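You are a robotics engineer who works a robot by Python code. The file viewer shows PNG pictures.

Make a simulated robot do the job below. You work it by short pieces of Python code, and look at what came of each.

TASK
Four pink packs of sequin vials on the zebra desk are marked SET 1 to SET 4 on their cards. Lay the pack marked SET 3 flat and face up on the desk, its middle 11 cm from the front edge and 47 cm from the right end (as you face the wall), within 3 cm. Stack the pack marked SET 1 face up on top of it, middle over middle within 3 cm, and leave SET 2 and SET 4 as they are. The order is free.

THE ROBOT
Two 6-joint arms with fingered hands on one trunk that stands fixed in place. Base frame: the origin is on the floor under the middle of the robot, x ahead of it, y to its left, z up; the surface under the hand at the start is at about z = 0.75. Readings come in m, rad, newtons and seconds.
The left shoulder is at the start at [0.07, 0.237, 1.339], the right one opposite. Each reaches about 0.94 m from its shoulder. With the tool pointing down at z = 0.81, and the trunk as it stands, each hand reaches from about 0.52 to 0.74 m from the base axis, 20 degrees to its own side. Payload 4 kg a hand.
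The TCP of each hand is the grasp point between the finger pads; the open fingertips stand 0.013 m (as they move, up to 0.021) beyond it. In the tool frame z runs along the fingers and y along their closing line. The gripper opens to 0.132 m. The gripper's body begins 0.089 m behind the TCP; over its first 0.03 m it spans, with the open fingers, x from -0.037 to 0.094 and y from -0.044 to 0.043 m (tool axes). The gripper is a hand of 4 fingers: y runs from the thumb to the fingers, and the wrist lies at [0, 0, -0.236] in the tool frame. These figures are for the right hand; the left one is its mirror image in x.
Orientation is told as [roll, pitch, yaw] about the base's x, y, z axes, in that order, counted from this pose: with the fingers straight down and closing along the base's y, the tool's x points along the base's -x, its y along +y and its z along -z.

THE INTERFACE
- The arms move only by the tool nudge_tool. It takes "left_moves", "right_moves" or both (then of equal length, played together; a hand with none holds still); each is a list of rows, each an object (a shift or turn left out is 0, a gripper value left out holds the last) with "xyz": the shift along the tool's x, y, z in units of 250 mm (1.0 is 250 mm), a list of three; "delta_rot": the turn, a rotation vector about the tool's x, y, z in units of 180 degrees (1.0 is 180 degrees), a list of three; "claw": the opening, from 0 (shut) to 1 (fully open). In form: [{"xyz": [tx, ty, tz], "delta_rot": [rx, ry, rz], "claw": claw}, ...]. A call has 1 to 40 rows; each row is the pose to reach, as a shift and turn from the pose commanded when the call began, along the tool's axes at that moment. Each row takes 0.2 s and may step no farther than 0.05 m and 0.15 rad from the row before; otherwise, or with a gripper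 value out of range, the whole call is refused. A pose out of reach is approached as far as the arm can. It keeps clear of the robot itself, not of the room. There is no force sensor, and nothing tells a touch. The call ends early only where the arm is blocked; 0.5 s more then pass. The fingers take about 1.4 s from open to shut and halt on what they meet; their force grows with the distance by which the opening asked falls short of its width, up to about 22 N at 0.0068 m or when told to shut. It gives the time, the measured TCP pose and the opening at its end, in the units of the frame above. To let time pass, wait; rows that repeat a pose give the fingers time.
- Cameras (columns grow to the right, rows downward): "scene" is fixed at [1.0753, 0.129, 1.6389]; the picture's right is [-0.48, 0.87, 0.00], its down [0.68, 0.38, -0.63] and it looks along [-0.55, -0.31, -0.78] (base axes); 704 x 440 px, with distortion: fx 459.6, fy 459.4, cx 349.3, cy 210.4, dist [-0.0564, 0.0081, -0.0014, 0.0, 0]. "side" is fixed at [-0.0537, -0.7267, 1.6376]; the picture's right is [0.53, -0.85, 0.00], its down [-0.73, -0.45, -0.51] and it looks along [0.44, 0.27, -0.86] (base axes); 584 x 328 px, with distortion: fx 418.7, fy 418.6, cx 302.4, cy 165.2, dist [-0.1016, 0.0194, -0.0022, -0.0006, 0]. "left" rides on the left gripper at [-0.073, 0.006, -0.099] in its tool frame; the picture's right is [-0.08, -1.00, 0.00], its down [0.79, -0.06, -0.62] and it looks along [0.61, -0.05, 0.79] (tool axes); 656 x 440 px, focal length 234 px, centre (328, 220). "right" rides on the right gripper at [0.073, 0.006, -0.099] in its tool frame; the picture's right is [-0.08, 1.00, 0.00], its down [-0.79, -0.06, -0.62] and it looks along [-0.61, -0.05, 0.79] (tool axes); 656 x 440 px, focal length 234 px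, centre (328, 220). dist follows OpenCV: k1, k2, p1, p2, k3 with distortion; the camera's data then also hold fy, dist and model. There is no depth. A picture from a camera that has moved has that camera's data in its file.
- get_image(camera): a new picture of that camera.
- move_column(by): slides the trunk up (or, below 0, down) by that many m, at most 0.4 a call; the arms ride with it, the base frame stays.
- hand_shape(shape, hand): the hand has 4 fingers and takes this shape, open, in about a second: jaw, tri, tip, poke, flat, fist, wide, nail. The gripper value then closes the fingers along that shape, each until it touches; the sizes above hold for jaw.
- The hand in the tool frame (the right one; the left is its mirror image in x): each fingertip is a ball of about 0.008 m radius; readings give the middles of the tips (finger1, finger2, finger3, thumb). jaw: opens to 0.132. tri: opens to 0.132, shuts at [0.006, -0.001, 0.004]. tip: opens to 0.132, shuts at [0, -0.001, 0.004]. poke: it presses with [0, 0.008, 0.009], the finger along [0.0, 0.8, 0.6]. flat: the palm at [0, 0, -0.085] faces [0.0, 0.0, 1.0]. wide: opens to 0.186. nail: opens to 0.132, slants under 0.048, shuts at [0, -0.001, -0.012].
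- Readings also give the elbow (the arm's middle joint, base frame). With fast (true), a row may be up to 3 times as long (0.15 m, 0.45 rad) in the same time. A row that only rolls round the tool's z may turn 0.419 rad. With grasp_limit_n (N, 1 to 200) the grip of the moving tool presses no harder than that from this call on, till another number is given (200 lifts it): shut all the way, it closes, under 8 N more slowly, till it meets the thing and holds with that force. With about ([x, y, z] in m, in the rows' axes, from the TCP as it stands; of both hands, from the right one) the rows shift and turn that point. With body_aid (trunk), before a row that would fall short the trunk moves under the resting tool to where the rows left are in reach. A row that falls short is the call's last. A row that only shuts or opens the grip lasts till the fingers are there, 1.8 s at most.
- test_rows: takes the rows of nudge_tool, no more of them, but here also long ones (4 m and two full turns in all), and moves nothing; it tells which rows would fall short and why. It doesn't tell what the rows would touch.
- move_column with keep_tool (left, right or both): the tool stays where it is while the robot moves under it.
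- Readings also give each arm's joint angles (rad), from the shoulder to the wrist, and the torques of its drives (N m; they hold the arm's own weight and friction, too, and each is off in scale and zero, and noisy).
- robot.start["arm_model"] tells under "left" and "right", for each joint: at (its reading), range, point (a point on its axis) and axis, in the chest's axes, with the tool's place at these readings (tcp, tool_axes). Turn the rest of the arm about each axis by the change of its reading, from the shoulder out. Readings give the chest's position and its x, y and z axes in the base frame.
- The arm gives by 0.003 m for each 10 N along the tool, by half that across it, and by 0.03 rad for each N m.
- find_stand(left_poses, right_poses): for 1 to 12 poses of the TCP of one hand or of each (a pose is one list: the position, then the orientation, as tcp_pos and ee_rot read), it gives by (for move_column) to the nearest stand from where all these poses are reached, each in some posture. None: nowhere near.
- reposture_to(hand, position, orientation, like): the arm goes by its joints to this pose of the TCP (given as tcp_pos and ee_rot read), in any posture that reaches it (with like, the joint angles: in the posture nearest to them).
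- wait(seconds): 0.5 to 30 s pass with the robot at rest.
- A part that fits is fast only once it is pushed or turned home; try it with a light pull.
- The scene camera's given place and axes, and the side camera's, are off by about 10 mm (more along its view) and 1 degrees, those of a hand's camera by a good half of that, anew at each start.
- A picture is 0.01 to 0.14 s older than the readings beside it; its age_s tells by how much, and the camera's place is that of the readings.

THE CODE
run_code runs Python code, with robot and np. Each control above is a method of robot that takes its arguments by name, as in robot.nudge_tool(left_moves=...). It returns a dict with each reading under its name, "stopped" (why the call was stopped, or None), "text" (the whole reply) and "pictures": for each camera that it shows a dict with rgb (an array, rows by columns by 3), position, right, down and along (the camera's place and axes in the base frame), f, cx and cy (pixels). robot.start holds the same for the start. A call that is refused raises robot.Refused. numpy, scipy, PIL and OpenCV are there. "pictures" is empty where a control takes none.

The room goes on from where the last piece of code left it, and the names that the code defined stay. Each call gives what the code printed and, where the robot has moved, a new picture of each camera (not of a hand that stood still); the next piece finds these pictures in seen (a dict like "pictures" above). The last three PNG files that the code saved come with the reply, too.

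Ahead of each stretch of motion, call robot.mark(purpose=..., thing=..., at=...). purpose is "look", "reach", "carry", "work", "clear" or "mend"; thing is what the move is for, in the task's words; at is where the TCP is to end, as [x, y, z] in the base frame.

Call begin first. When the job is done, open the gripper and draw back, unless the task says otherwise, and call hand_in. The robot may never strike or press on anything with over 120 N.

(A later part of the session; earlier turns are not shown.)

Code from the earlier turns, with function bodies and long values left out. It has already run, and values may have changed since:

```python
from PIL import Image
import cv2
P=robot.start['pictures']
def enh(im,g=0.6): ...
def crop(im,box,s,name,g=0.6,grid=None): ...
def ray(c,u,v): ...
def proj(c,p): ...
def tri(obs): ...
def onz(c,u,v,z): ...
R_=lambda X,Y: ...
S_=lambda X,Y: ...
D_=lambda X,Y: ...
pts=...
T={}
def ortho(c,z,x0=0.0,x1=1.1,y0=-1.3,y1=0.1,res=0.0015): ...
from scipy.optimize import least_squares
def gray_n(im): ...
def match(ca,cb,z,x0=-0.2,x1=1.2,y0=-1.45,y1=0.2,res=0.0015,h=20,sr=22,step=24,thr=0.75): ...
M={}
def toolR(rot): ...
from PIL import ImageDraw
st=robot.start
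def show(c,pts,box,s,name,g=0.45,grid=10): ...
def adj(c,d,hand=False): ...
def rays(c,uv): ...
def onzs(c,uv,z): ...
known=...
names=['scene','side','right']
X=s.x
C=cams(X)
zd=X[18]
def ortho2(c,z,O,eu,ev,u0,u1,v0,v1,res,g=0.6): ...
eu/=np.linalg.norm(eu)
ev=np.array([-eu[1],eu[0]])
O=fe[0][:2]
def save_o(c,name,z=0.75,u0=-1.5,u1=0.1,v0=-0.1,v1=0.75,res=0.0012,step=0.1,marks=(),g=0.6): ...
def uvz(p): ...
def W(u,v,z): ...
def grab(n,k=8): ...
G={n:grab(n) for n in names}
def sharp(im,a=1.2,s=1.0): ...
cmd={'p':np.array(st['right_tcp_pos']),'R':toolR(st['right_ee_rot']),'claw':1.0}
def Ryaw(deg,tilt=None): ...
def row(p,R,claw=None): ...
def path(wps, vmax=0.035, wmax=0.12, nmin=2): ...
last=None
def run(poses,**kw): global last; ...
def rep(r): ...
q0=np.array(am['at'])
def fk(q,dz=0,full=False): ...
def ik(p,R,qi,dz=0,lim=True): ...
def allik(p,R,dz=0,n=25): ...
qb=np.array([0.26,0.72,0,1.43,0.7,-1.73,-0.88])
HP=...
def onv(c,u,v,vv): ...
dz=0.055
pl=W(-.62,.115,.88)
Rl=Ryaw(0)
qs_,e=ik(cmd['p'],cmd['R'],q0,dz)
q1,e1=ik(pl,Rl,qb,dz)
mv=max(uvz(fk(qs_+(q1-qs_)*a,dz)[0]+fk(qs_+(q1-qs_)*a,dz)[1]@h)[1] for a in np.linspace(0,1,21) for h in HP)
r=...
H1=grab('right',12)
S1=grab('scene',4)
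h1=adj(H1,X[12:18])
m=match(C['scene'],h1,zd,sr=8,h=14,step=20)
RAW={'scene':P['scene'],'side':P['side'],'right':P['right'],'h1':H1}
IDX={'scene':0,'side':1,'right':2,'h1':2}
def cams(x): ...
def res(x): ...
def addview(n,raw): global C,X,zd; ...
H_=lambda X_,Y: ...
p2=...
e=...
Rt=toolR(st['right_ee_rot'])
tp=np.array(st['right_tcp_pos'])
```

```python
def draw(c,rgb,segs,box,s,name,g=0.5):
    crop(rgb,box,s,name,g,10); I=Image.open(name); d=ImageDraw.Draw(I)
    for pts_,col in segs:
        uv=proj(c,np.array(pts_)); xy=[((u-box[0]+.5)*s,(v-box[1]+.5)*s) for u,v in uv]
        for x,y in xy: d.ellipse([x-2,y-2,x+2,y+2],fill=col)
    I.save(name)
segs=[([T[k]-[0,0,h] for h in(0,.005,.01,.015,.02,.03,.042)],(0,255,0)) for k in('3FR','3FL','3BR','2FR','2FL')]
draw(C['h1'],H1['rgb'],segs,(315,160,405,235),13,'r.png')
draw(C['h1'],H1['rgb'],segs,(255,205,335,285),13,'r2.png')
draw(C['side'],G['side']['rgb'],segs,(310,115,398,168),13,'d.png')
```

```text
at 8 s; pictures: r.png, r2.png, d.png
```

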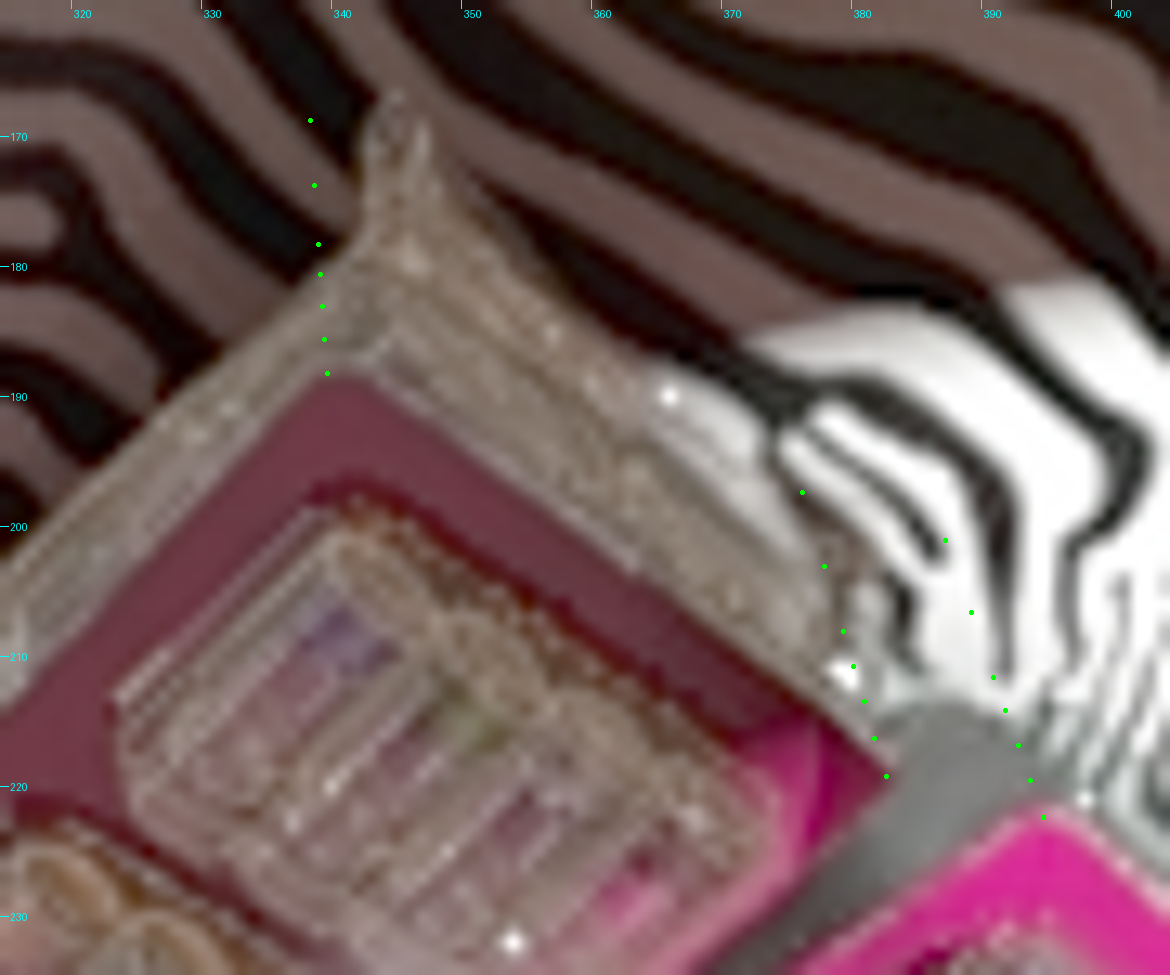

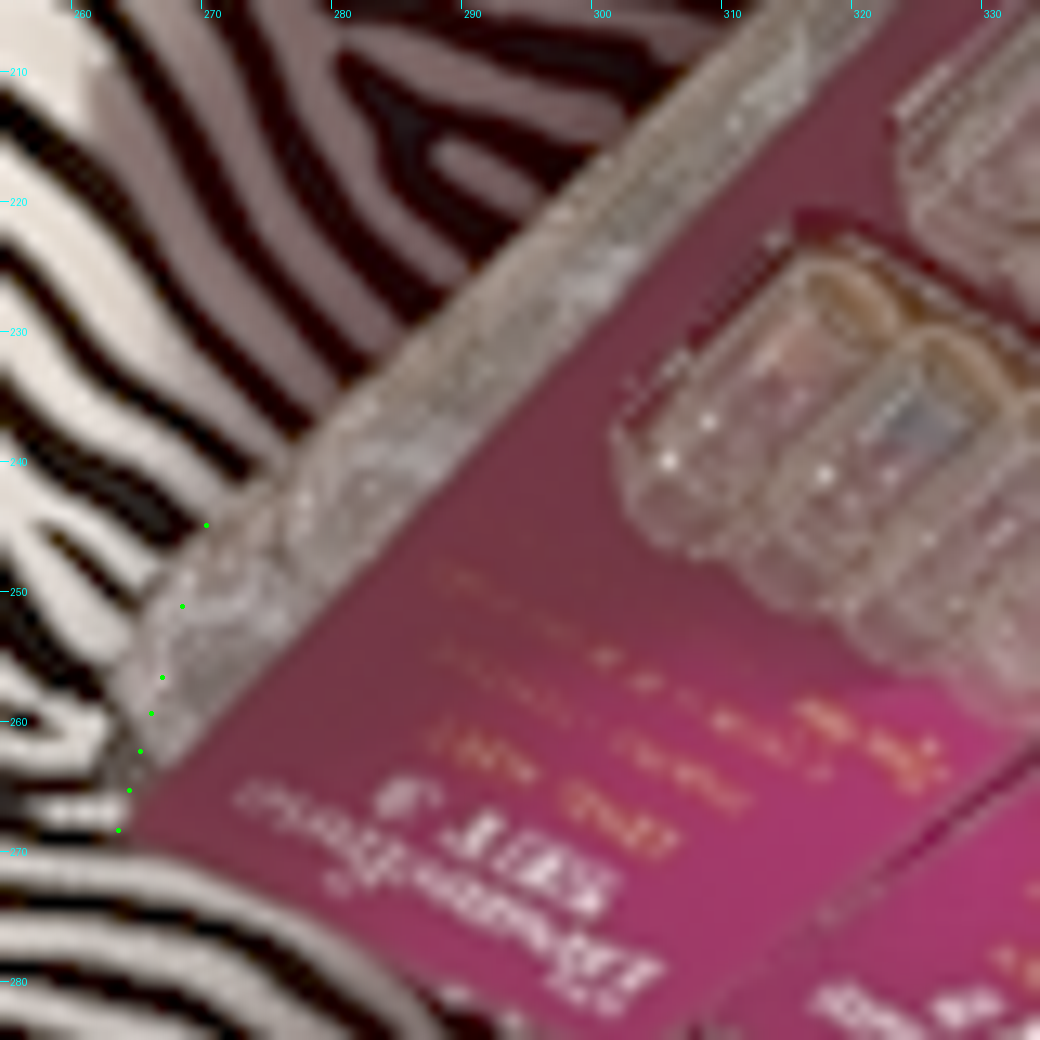

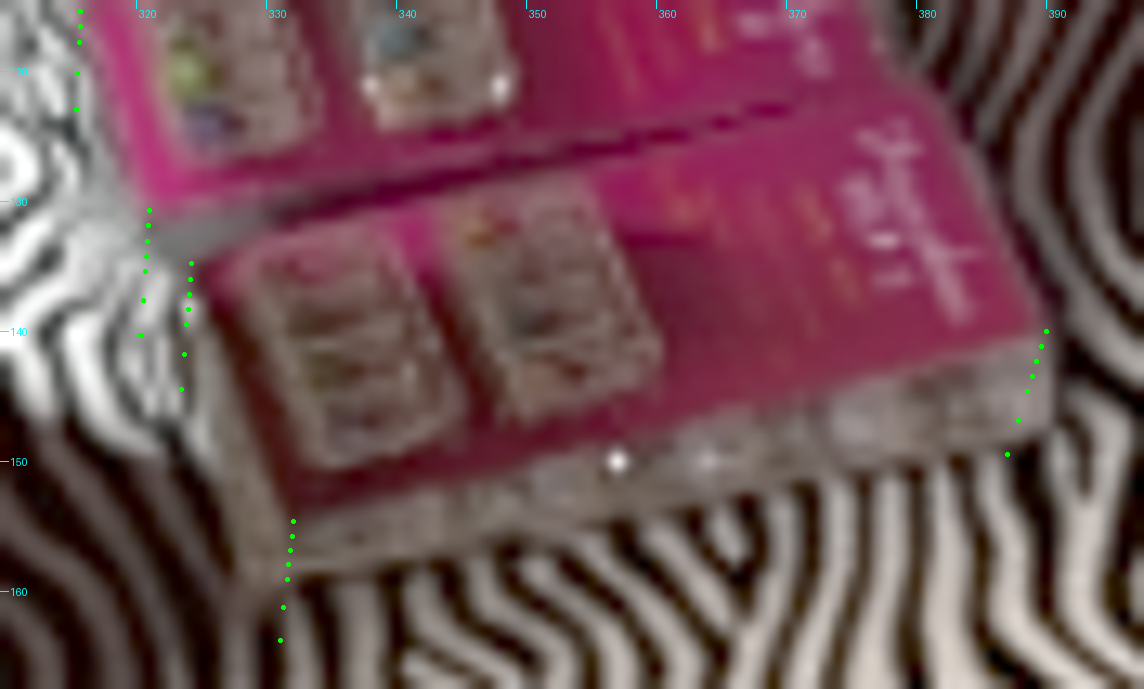

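```python
rs_=0.0005
def og(c,u0,u1,v0,v1): return cv2.cvtColor(ortho2(c,zd,O,eu,ev,u0,u1,v0,v1,rs_,0.5),cv2.COLOR_RGB2GRAY).astype(np.float32)
def nrm(g,s=24):
    m=cv2.GaussianBlur(g,(0,0),s); return (g-m)/(np.sqrt(cv2.GaussianBlur((g-m)**2,(0,0),s))+4)
cs=dict(C['side']); cs['rgb']=G['side']['rgb']; cc=dict(C['scene']); cc['rgb']=G['scene']['rgb']
A=nrm(og(cs,-0.62,-0.3,0.02,0.28)); t=A[40:400,10:110]
r=cv2.matchTemplate(A,t,cv2.TM_CCOEFF_NORMED); r[:,:200]=0; a,b=np.unravel_index(r.argmax(),r.shape); print('u period',(b-10)*rs_,(a-40)*rs_,r.max())
A=nrm(og(cs,-0.95,-0.3,0.0,0.6)); 
per=(b-10)*rs_
def synth(c,shape_box,s):
    # bare-desk prediction for a crop of camera c
    x0,y0,x1,y1=shape_box
    xs=x0+(np.arange((x1-x0)*s)+.5)/s-.5; ys=y0+(np.arange((y1-y0)*s)+.5)/s-.5
    XX,YY=np.meshgrid(xs,ys); p=onzs(c,np.c_[XX.ravel(),YY.ravel()],zd)
    u=(p[:,:2]-O)@eu; v=(p[:,:2]-O)@ev
    u=(u+0.60)%per-0.60; 
    hi=v>0.29
    u=np.where(hi,u-per,u)
    q=np.c_[O[0]+u*eu[0]+v*ev[0],O[1]+u*eu[1]+v*ev[1],np.full(len(u),zd)]
    uv=proj(cs,q).astype(np.float32)
    g=cv2.cvtColor(enh(cs['rgb'],.5),cv2.COLOR_RGB2GRAY).astype(np.float32)
    return cv2.remap(g,uv[:,0].reshape(XX.shape),uv[:,1].reshape(XX.shape),cv2.INTER_CUBIC)
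def both(c,rgb,box,s,name):
    a=np.array(Image.fromarray(enh(rgb,.5)).crop(box).resize(((box[2]-box[0])*s,(box[3]-box[1])*s),Image.BICUBIC))
    b=np.clip(synth(c,box,s),0,255).astype(np.uint8); b=np.dstack([b]*3).copy()
    for q in '123':
        uv=proj(c,np.array([T[q+k] for k in('FR','FL','BL','BR')])); xy=((uv-box[:2]+.5)*s).astype(np.int32)
        cv2.polylines(b,[xy],True,(255,0,255),1)
    Image.fromarray(np.hstack([a,b])).save(name)
both(C['h1'],H1['rgb'],(310,160,460,335),5,'r.png')
both(C['right'],G['right']['rgb'],(295,78,430,250),5,'r2.png')
both(C['side'],G['side']['rgb'],(295,65,400,168),7,'d.png')
```

```text
u period 0.256 -0.001 0.97400534
at 8 s; pictures: r.png, r2.png, d.png
```

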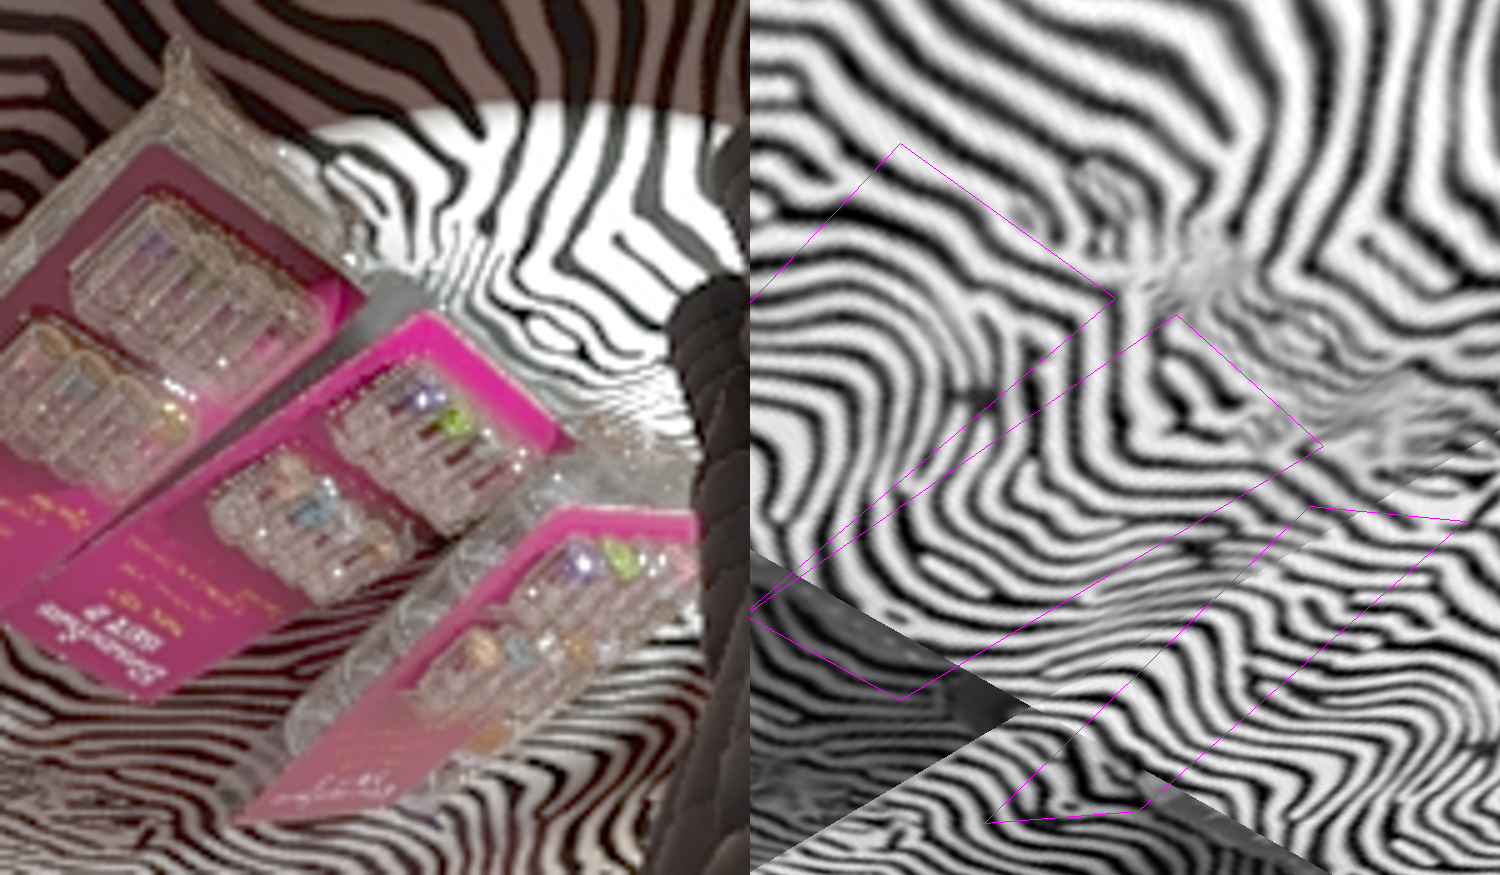

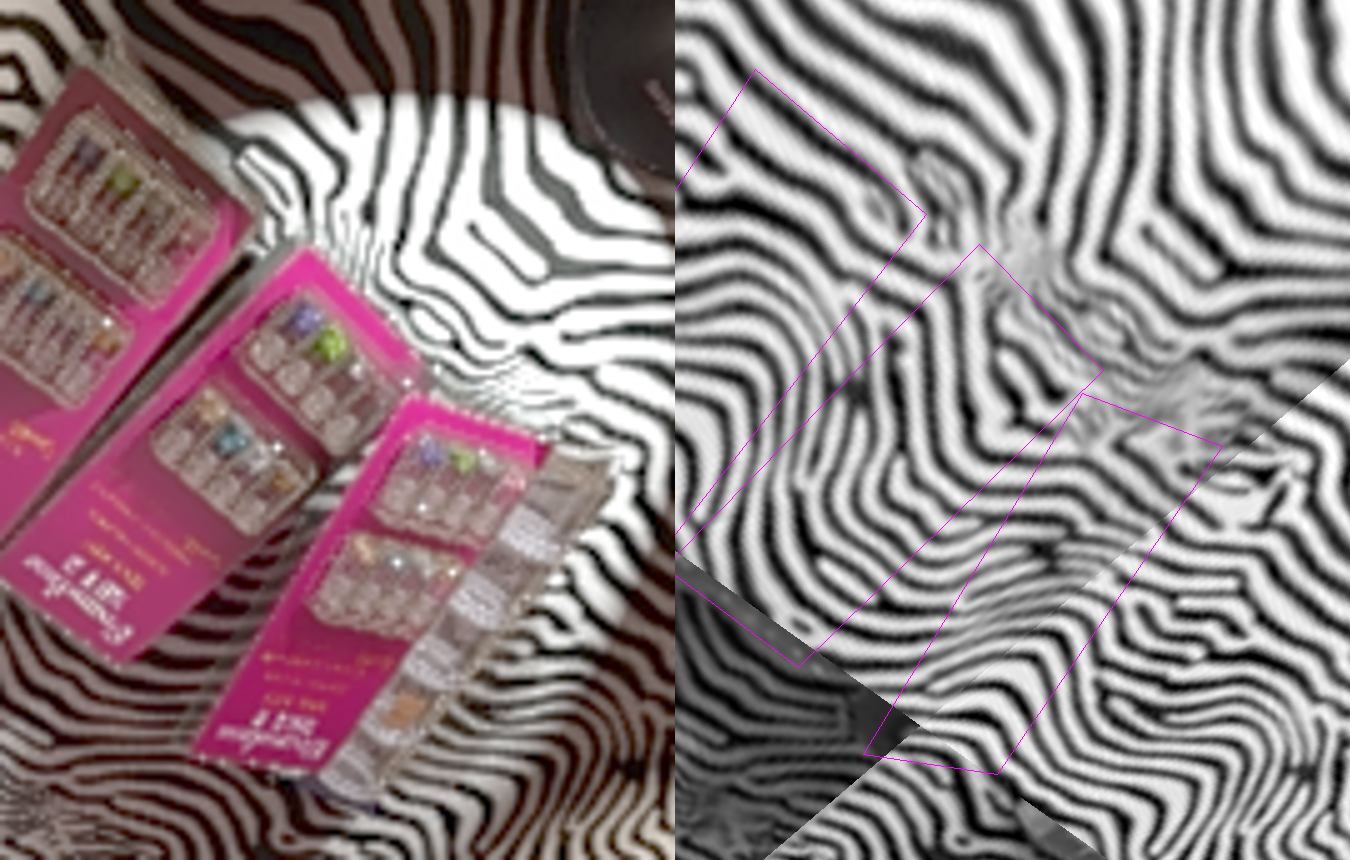

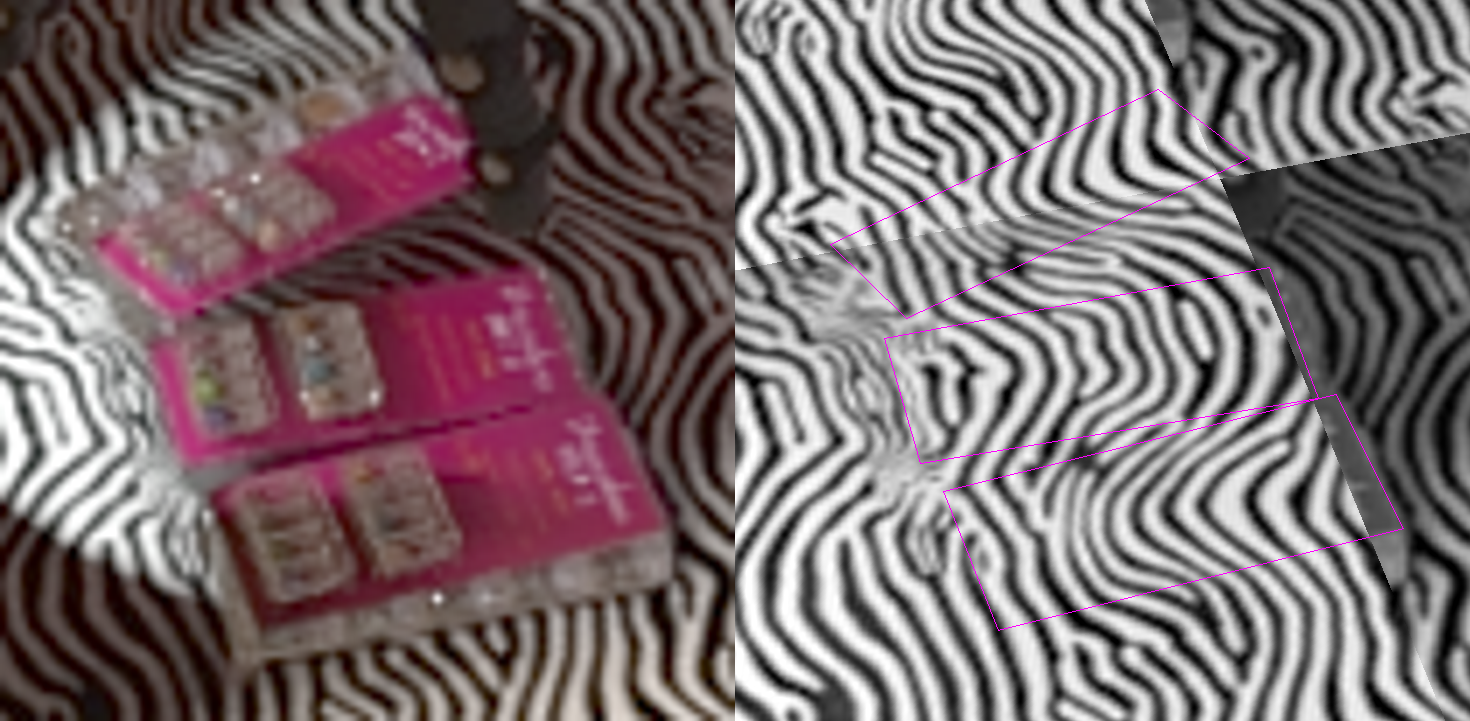

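```python
c3=np.mean([T['3'+k] for k in('FR','FL','BL','BR')],0); a3=(T['3BL']+T['3BR']-T['3FL']-T['3FR']); yaw3=np.degrees(np.arctan2(a3[1],a3[0]))+90
print(uvz(c3),yaw3)
pg=np.r_[c3[:2],0.828]
robot.mark(purpose='reach',thing='pack marked SET 3',at=[float(c3[0]),float(c3[1]),0.792])
r=robot.hand_shape(shape='wide',hand='right'); rep(r)
ps=path([(pg,Ryaw(yaw3),0.92)],vmax=0.03,wmax=0.11)
print(len(ps)); t_=robot.test_rows(right_moves=[row(*q) for q in ps]); print(t_['text'])
if 'would fall short' not in t_['text']: run(ps)
```

```text
[-0.68468052  0.21093715  0.79300844] 47.91066097791694
stopped None t 9.0 uvz [-0.62    0.1157  0.8792] cmd [-0.62   0.115  0.88 ] rot [0. 0. 0.] gap 0.1848
 tips [[0.023, 0.1012, -0.0123], [-0.0003, 0.1011, -0.0119], [-0.023, 0.1005, -0.0115], [0.0008, -0.1011, -0.0148]] q [-0.173, 0.899, 0.0, 1.691, 0.887, -1.473, -1.477] tq [7.26, 16.32, 0.06, 5.37, 0.01, -0.04, -0.01]
10
every row is in reach
right fingertips at the last pose, as now bent (base frame): [[0.425, -0.481, 0.84], [0.44, -0.464, 0.84], [0.456, -0.447, 0.84], [0.59, -0.599, 0.843]]
stopped None t 11.5 uvz [-0.6858  0.2114  0.8243] cmd [-0.6847  0.2109  0.828 ] rot [ 0.1  0.1 47.9] gap 0.1691
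 tips [[0.0236, 0.092, -0.0072], [-0.0005, 0.0912, -0.0066], [-0.0224, 0.0915, -0.0066], [-0.0005, -0.0948, -0.0096]] q [0.311, 0.574, 0.0, 1.105, 0.546, -1.485, -2.655] tq [14.79, 13.76, 0.15, 7.2, 0.07, -0.13, -0.03]
at 11 s; pictures: scene, right, side
```

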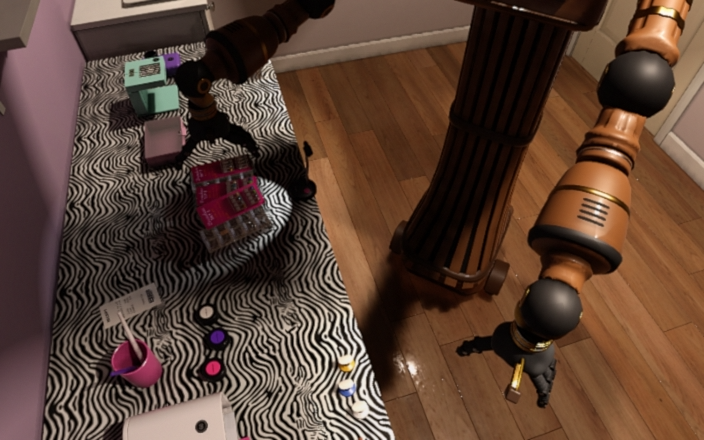

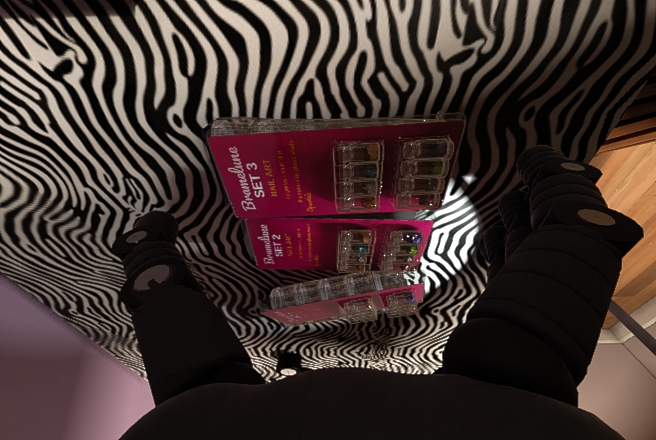

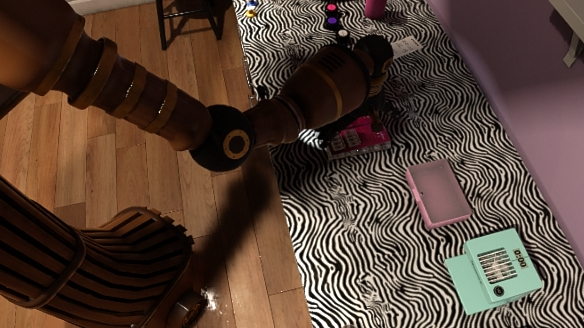

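```python
print(last['text'])
r=robot.get_image(camera='right'); print({k:v for k,v in r.items() if k not in('pictures',)})
H2=grab('right',12); addview('h2',H2)
segs=[([T[k]-[0,0,h] for h in(0,.005,.01,.015,.02,.03,.042)],(0,255,0)) for k in('3FR','3FL','3BR','3BL','2FR','1FR','1BR')]
draw(C['h2'],H2['rgb'],segs,(195,100,480,335),5,'r.png',g=0.45)
draw(C['h2'],H2['rgb'],segs,(250,195,450,335),7,'r2.png',g=0.45)
```

```text
clock: 11.5
left_tcp_pos: [0.6988, 0.2379, 0.841]
left_ee_rot: [0.003, -0.002, 0.0]
left_finger_gap: 0.1318
left_shape: jaw
left_fingertips: [[-0.0225, 0.0745, 0.0057], [0.0001, 0.0734, 0.0054], [0.0225, 0.0738, 0.0058], [-0.0001, -0.0759, 0.0038]]
left_joint angles: [1.012, -0.002, 0.0, 0.19, -0.003, -1.201, 1.573]
left_joint torques: [25.75, 1.06, -0.78, 6.64, 0.06, -0.08, -0.24]
left_elbow: [0.3911, 0.2317, 1.2305]
right_tcp_pos: [0.5163, -0.5311, 0.8243]
right_ee_rot: [0.001, 0.001, 0.836]
right_finger_gap: 0.1691
right_shape: wide
right_fingertips: [[0.0236, 0.092, -0.0072], [-0.0005, 0.0912, -0.0066], [-0.0224, 0.0915, -0.0066], [-0.0005, -0.0948, -0.0096]]
right_joint angles: [0.311, 0.574, 0.0, 1.105, 0.546, -1.485, -2.655]
right_joint torques: [14.79, 13.76, 0.15, 7.2, 0.07, -0.13, -0.03]
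right_elbow: [0.1925, -0.43, 1.1167]
right joints allow a turn about the tool's z of: [5.585, -0.349]
trunk travel left (down, up): [-0.877, 0.063]
chest position: [0.0007, 0.0008, 1.3931]
chest axes: [[1.0, 0.0001, -0.0005], [-0.0001, 1.0, 0.0], [0.0005, 0.0, 1.0]]
{'stopped': None, 'text': 'taken', 'taken': ''}
right noise 2.099978887277402 [ 0.4625 -0.5803  0.9227]
[[ 0.0136  0.0035  0.0161 -0.0079  0.0016  0.006 ]
 [-0.0028 -0.0078  0.0231 -0.0044  0.0038  0.0056]
 [-0.0039  0.0067 -0.0061  0.0051  0.0013 -0.0122]] 0.7506 [[ 0.0001  0.0007 -0.0004  0.0003 -0.0003  0.0012]
 [-0.     -0.0001 -0.     -0.0007  0.0008 -0.001 ]
 [-0.0001 -0.0003  0.0004  0.0007 -0.0003 -0.0007]]
at 11 s; pictures: r.png, r2.png
```

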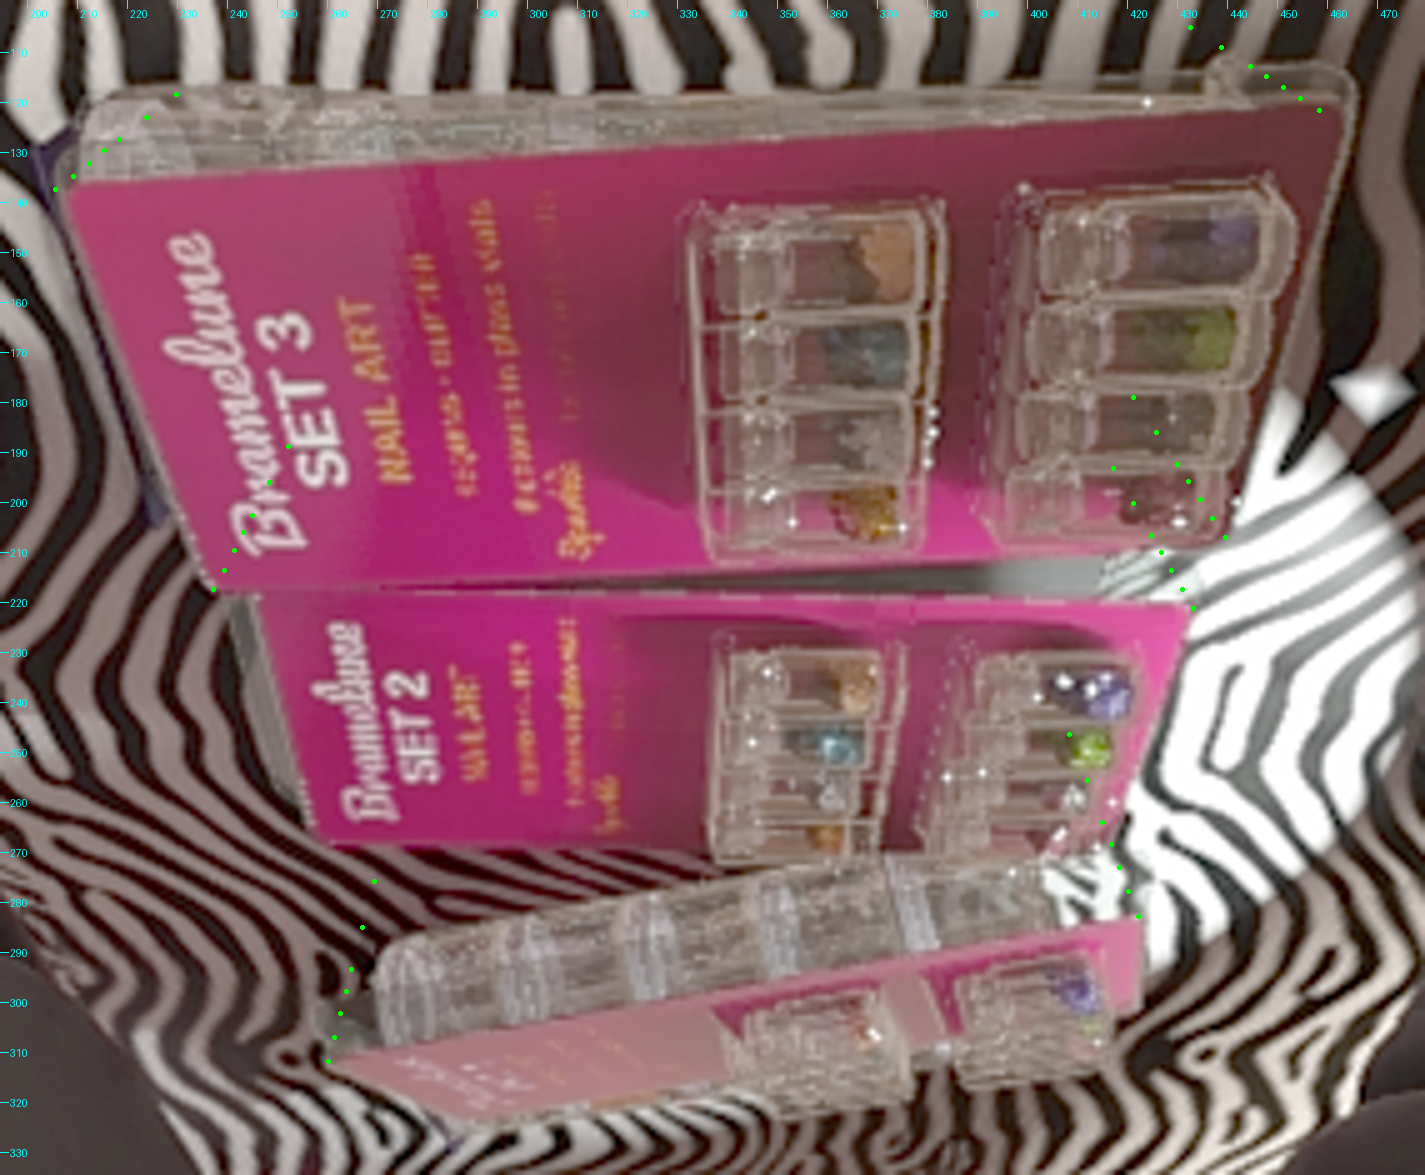

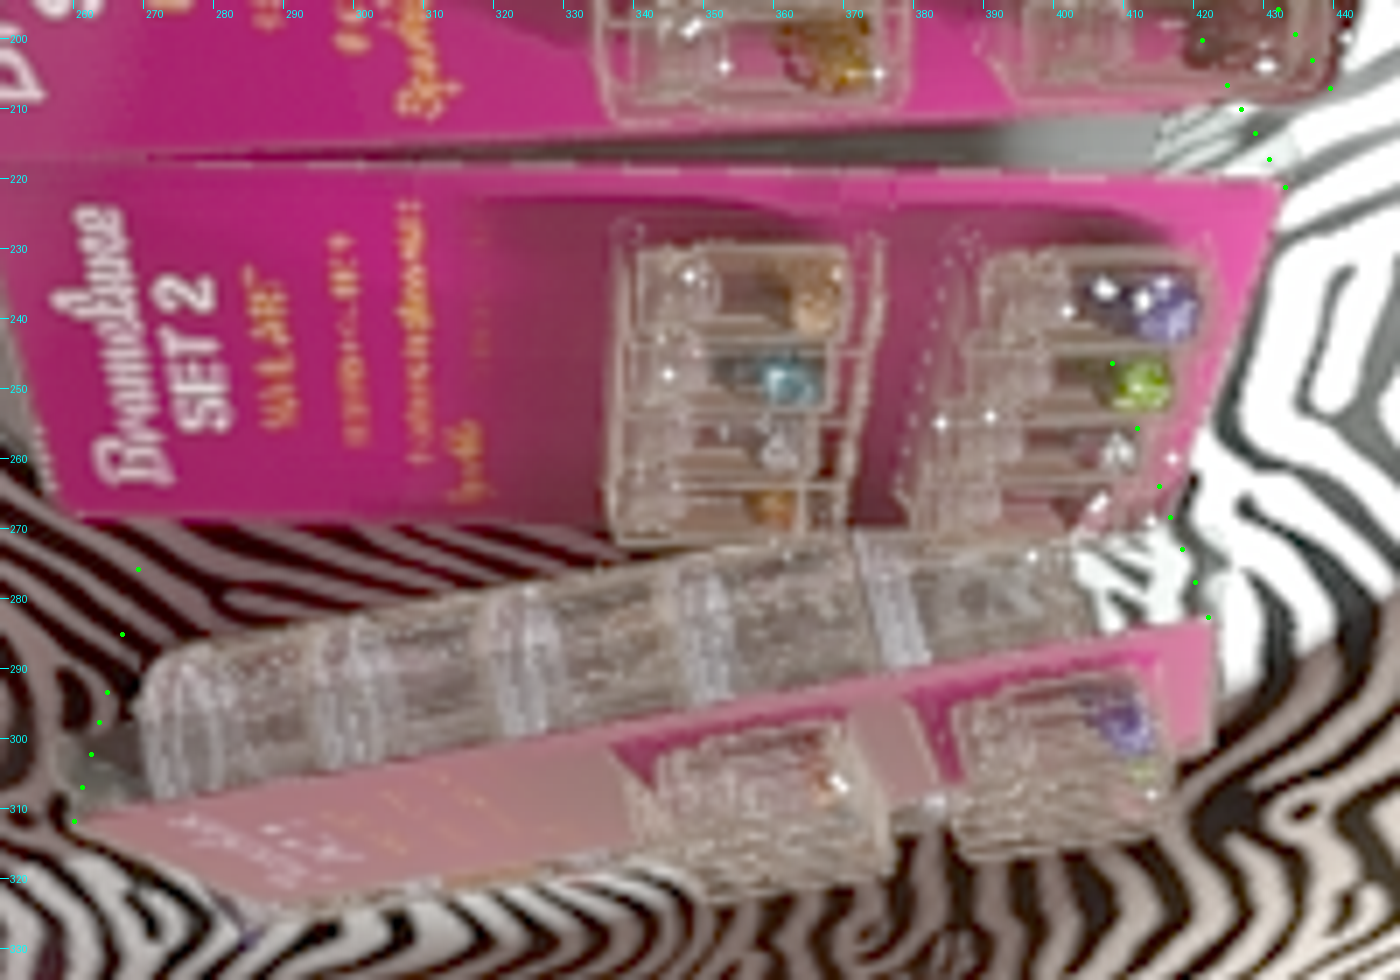

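```python
crop(H2['rgb'],(195,108,255,222),9,'a.png',g=0.45,grid=10)
ims=[]
for im,box in((G['right']['rgb'],(345,218,385,250)),(H1['rgb'],(378,305,418,337)),(H2['rgb'],(265,310,305,342)),(G['side']['rgb'],(335,60,375,92)),(G['scene']['rgb'],(188,222,228,254)),(G['scene']['rgb'],(178,160,218,192))):
    crop(im,box,12,'t.png',g=0.45,grid=10); ims.append(np.array(Image.open('t.png')))
Image.fromarray(np.vstack([np.hstack(ims[:3]),np.hstack(ims[3:])])).save('b.png')
save_o(dict(C['h2']),'o.png',z=0.793,u0=-0.80,u1=-0.62,v0=0.11,v1=0.31,res=0.0002,step=0.01,g=0.45)
```

```text
at 11 s; pictures: t.png, b.png, o.png
```

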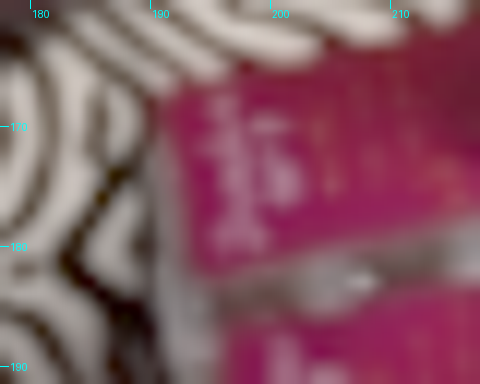

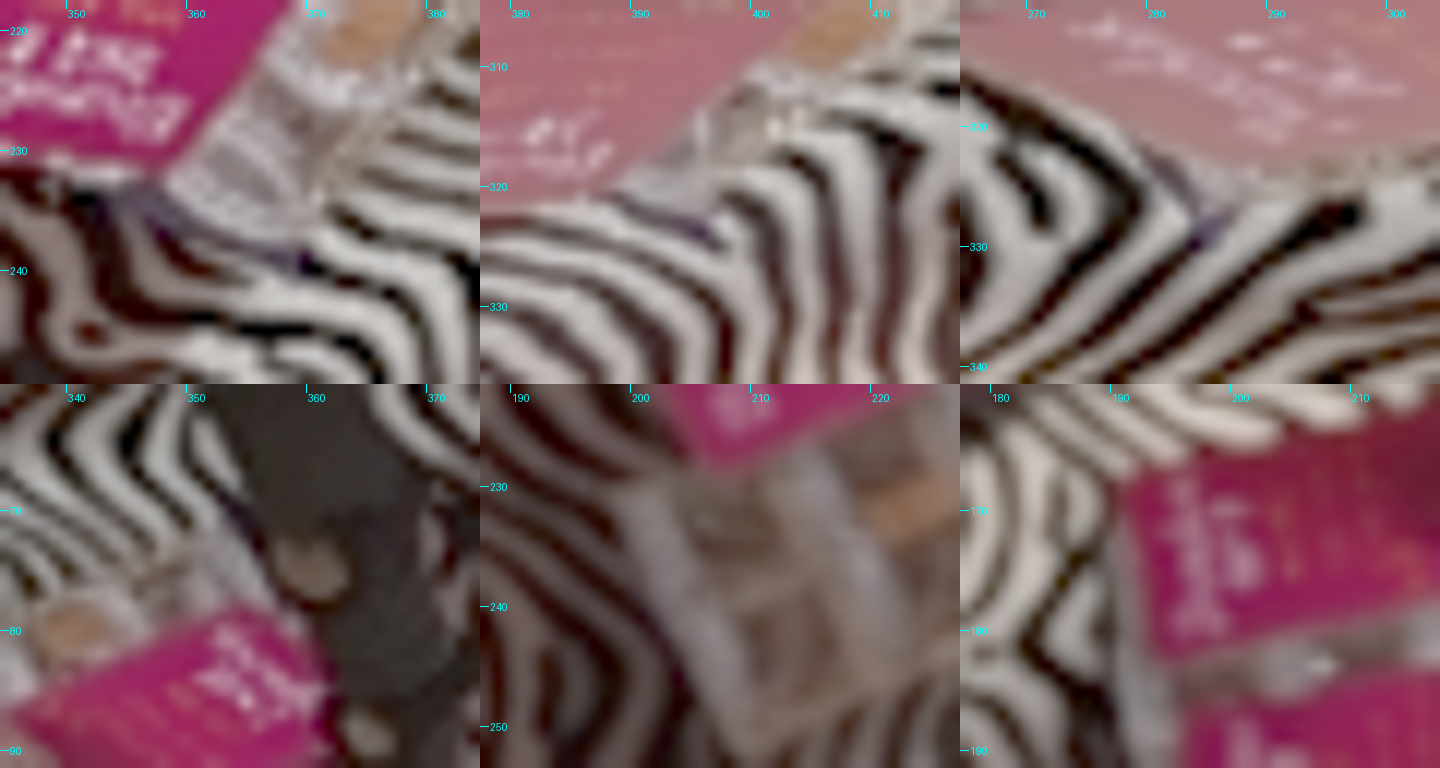

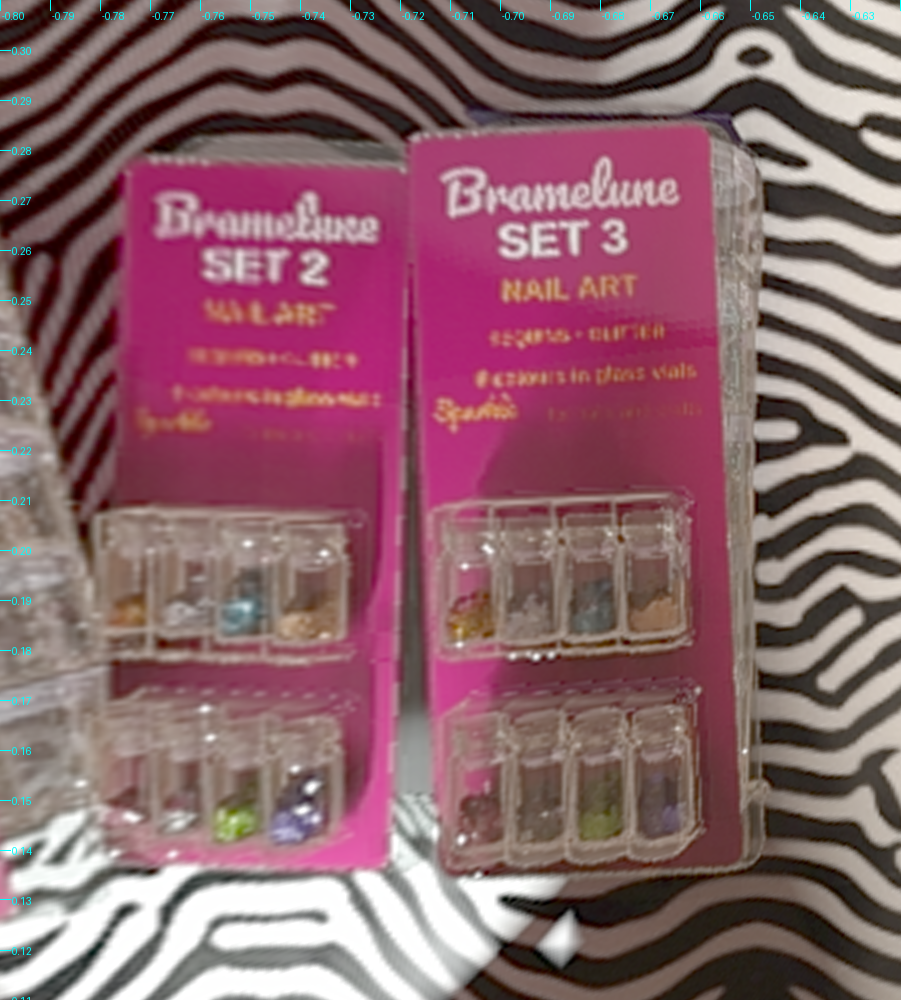

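```python
p,e=tri([(C['right'],(369.3,239)),(C['h1'],(396.5,324)),(C['h2'],(285,329)),(C['side'],(353,70))]); print('purple corner',uvz(p).round(4),e)
for z in(.775,.78,.785,.79): print(z,uvz(onz(C['h2'],201.5,129,z)).round(4),uvz(onz(C['h2'],225,204,z)).round(4))
Q_=lambda X_,Y:(195+X_/5-.5,100+Y/5-.5)
p3={'3FR':Q_(1345,102),'3BR':Q_(62,185),'3BL':Q_(212,592),'2FR':Q_(1192,605),'2BR':Q_(257,598),'2BL':Q_(328,845),'1FR':Q_(1140,915),'1BR':Q_(325,1060),'1FL':Q_(1140,1003),'1BL':Q_(478,1122)}
for k,v in pts.items():
    ob=[(C[n],uv) for n,uv in zip(('right','scene','side'),v) if uv and not(k=='1BR' and n=='side')]
    if k in p2: ob.append((C['h1'],p2[k]))
    if k in p3: ob.append((C['h2'],p3[k]))
    p,e=tri(ob); T[k]=p; print(k,uvz(p).round(4),e)
# plane sweep between hand views for heights of patches
def sweep(ca,cb,u0,u1,v0,v1,zs):
    out=[]
    for z in zs:
        a=ortho2(ca,z,O,eu,ev,u0,u1,v0,v1,0.0005).astype(np.float32); b=ortho2(cb,z,O,eu,ev,u0,u1,v0,v1,0.0005).astype(np.float32)
        a=cv2.GaussianBlur(a,(0,0),1)-cv2.GaussianBlur(a,(0,0),6); b=cv2.GaussianBlur(b,(0,0),1)-cv2.GaussianBlur(b,(0,0),6)
        out.append((a*b).sum()/np.sqrt((a*a).sum()*(b*b).sum()))
    return round(zs[int(np.argmax(out))],4),round(max(out),2)
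zs=np.arange(.775,.82,.0005)
for nm,bx in(('3 text',(-.71,-.665,.25,.278)),('3 blister',(-.705,-.665,.143,.208)),('2 text',(-.775,-.73,.248,.274)),('2 blister',(-.775,-.738,.143,.205))):
    print(nm,sweep(C['h1'],C['h2'],*bx,zs),sweep(C['right'],C['h2'],*bx,zs))
```

```text
purple corner [-0.9073  0.2721  0.78  ] [array([-0.5,  0.7]), array([ 0. , -0.6]), array([0.9, 0. ]), array([0.1, 0. ])]
0.775 [-0.6592  0.2962  0.775 ] [-0.7178  0.2978  0.775 ]
0.78 [-0.6578  0.2935  0.78  ] [-0.7145  0.295   0.78  ]
0.785 [-0.6563  0.2909  0.785 ] [-0.7112  0.2923  0.785 ]
0.79 [-0.6549  0.2882  0.79  ] [-0.7079  0.2896  0.79  ]
3FR [-0.6523  0.139   0.7925] [array([0.5, 0.3]), array([ 0.1, -0.5]), array([-0.3,  0.4]), array([-0.2,  0.2]), array([-3.1,  1.4])]
3FL [-0.7094  0.1358  0.7948] [array([0.3, 1.3]), array([ 0.3, -0.2]), array([-0.2,  0.6]), array([-0.7,  0.6])]
3BL [-0.7175  0.2818  0.7938] [array([-0.3,  0.1]), array([-0.2,  0. ]), array([-0.2, -0.3]), array([-0.1, -0.4]), array([ 0.5, -0.2])]
3BR [-0.6591  0.2859  0.7921] [array([ 0.2, -0.7]), array([-0.3, -0. ]), array([-0.1,  0. ]), array([-0.1,  0.1]), array([-0.7,  0.8])]
2FR [-0.7279  0.133   0.787 ] [array([-0.5, -0.6]), array([-0.5,  0.2]), array([-0.7,  0.1]), array([-0.3,  0.8]), array([0.2, 0.6])]
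2FL [-0.78    0.1335  0.7922] [array([-0.1, -0.3]), array([-0.1, -0.5]), array([-0.6, -0.4])]
2BL [-0.7843  0.2806  0.7847] [array([-0.3,  0.2]), array([-0.4, -0.1]), array([-0. , -0.1]), array([-0.4, -0.3])]
2BR [-0.7233  0.2782  0.7869] [array([0.1, 0.5]), array([-0. , -0.1]), array([ 0.7, -0.9])]
1FR [-0.7722  0.1389  0.8116] [array([-0.2, -0. ]), array([-1.5,  0.1]), array([-1.4,  0.3]), array([0.3, 0.1]), array([-0.1,  0.2])]
1FL [-0.8239  0.1242  0.7946] [array([-0.4,  0.3]), array([ 0.8, -0.5]), array([-0.3,  0.4]), array([-2.5,  0.8])]
1BL [-0.8678  0.2626  0.7951] [array([ 1.4, -0.4]), array([ 0.4, -0.4]), array([-0.3, -0.4]), array([-1.8, -0.9]), array([-2.2,  0.5])]
1BR [-0.8145  0.2798  0.8113] [array([-0.3, -0.2]), array([-0.3,  0. ]), array([ 0.3, -0.1]), array([0.5, 0.2])]
3 text (np.float64(0.7935), np.float32(0.81)) (np.float64(0.7935), np.float32(0.83))
3 blister (np.float64(0.8095), np.float32(0.15)) (np.float64(0.7995), np.float32(0.43))
2 text (np.float64(0.7855), np.float32(0.84)) (np.float64(0.7855), np.float32(0.83))
2 blister (np.float64(0.7935), np.float32(0.25)) (np.float64(0.794), np.float32(0.32))
at 11 s; pictures: none, as the robot has not moved
```

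```python
def pnp(n):
    ref=[(a,b) for (a,b) in M if b==n and a in('scene','side')]
    Pw=np.vstack([onzs(C[a],M[a,b][:,:2],zd) for a,b in ref]); uv=np.vstack([M[a,b][:,2:4] for a,b in ref])
    s=least_squares(lambda d:(proj(adj(C[n],d),Pw)-uv).ravel(),np.zeros(6),loss='soft_l1',f_scale=0.5,x_scale=0.01)
    return adj(C[n],s.x),np.abs(s.fun).mean(),len(Pw)
for n,tcp,cm,q,dz_ in(('right',[0.4628,-0.4794,1.0235],[0.4628,-0.4794,1.0235],st['right_joint angles'],0),('h1',[0.4019,-0.5099,0.8788],pl,[-0.173,0.899,0,1.691,0.887,-1.475,-1.478],.0543),('h2',last['right_tcp_pos'],pg,last['right_joint angles'],.0543)):
    c,e,k=pnp(n); R=Ryaw(yaw3 if n=='h2' else 0)
    f=lambda p:(R.T@(c['position']-np.array(p))).round(4)
    print(n,k,round(e,2),'cam in tool: vs read',f(tcp),'vs cmd',f(cm),'vs fk',f(fk(np.array(q),dz_)[0]),'vs given cam',f(RAW[n]['position']))
```

```text
right 548 0.1 cam in tool: vs read [ 0.0719  0.0034 -0.1058] vs cmd [ 0.0719  0.0034 -0.1058] vs fk [ 0.0707  0.0038 -0.1062] vs given cam [-0.0017 -0.0039 -0.0099]
h1 387 0.27 cam in tool: vs read [ 0.0721  0.0037 -0.107 ] vs cmd [ 0.0718  0.0034 -0.1058] vs fk [ 0.0703  0.0033 -0.1068] vs given cam [-0.0011 -0.0039 -0.0091]
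h2 258 0.3 cam in tool: vs read [ 0.0714  0.0027 -0.1066] vs cmd [ 0.0703  0.0023 -0.1029] vs fk [ 0.0714  0.0009 -0.1066] vs given cam [-0.0012 -0.0042 -0.0082]
at 11 s; pictures: none, as the robot has not moved
```

```python
def tipsW(r): return np.array(r['right_tcp_pos'])+np.array(r['right_fingertips'])@toolR(r['right_ee_rot']).T
def balls(c,rgb,tp,box,s,name,g=0.3,raw=None):
    crop(rgb,box,s,name,g,20); I=Image.open(name); d=ImageDraw.Draw(I)
    for cam,col in((c,(0,255,0)),(raw,(255,0,0))):
        if cam is None: continue
        for t in tp:
            w=t-cam['position']; w/=np.linalg.norm(w); a=np.cross(w,[0,0,1]); a/=np.linalg.norm(a); b=np.cross(w,a)
            uv=proj(cam,np.array([t+0.008*(np.cos(x)*a+np.sin(x)*b) for x in np.linspace(0,6.28,24)]))
            d.line([((u-box[0]+.5)*s,(v-box[1]+.5)*s) for u,v in uv],fill=col)
    I.save(name)
balls(C['h2'],H2['rgb'],tipsW(last),(100,130,656,320),3,'a.png',raw=H2)
balls(C['right'],G['right']['rgb'],tipsW(st),(150,120,600,300),3,'b.png',raw=P['right'])
```

```text
at 11 s; pictures: a.png, b.png
```

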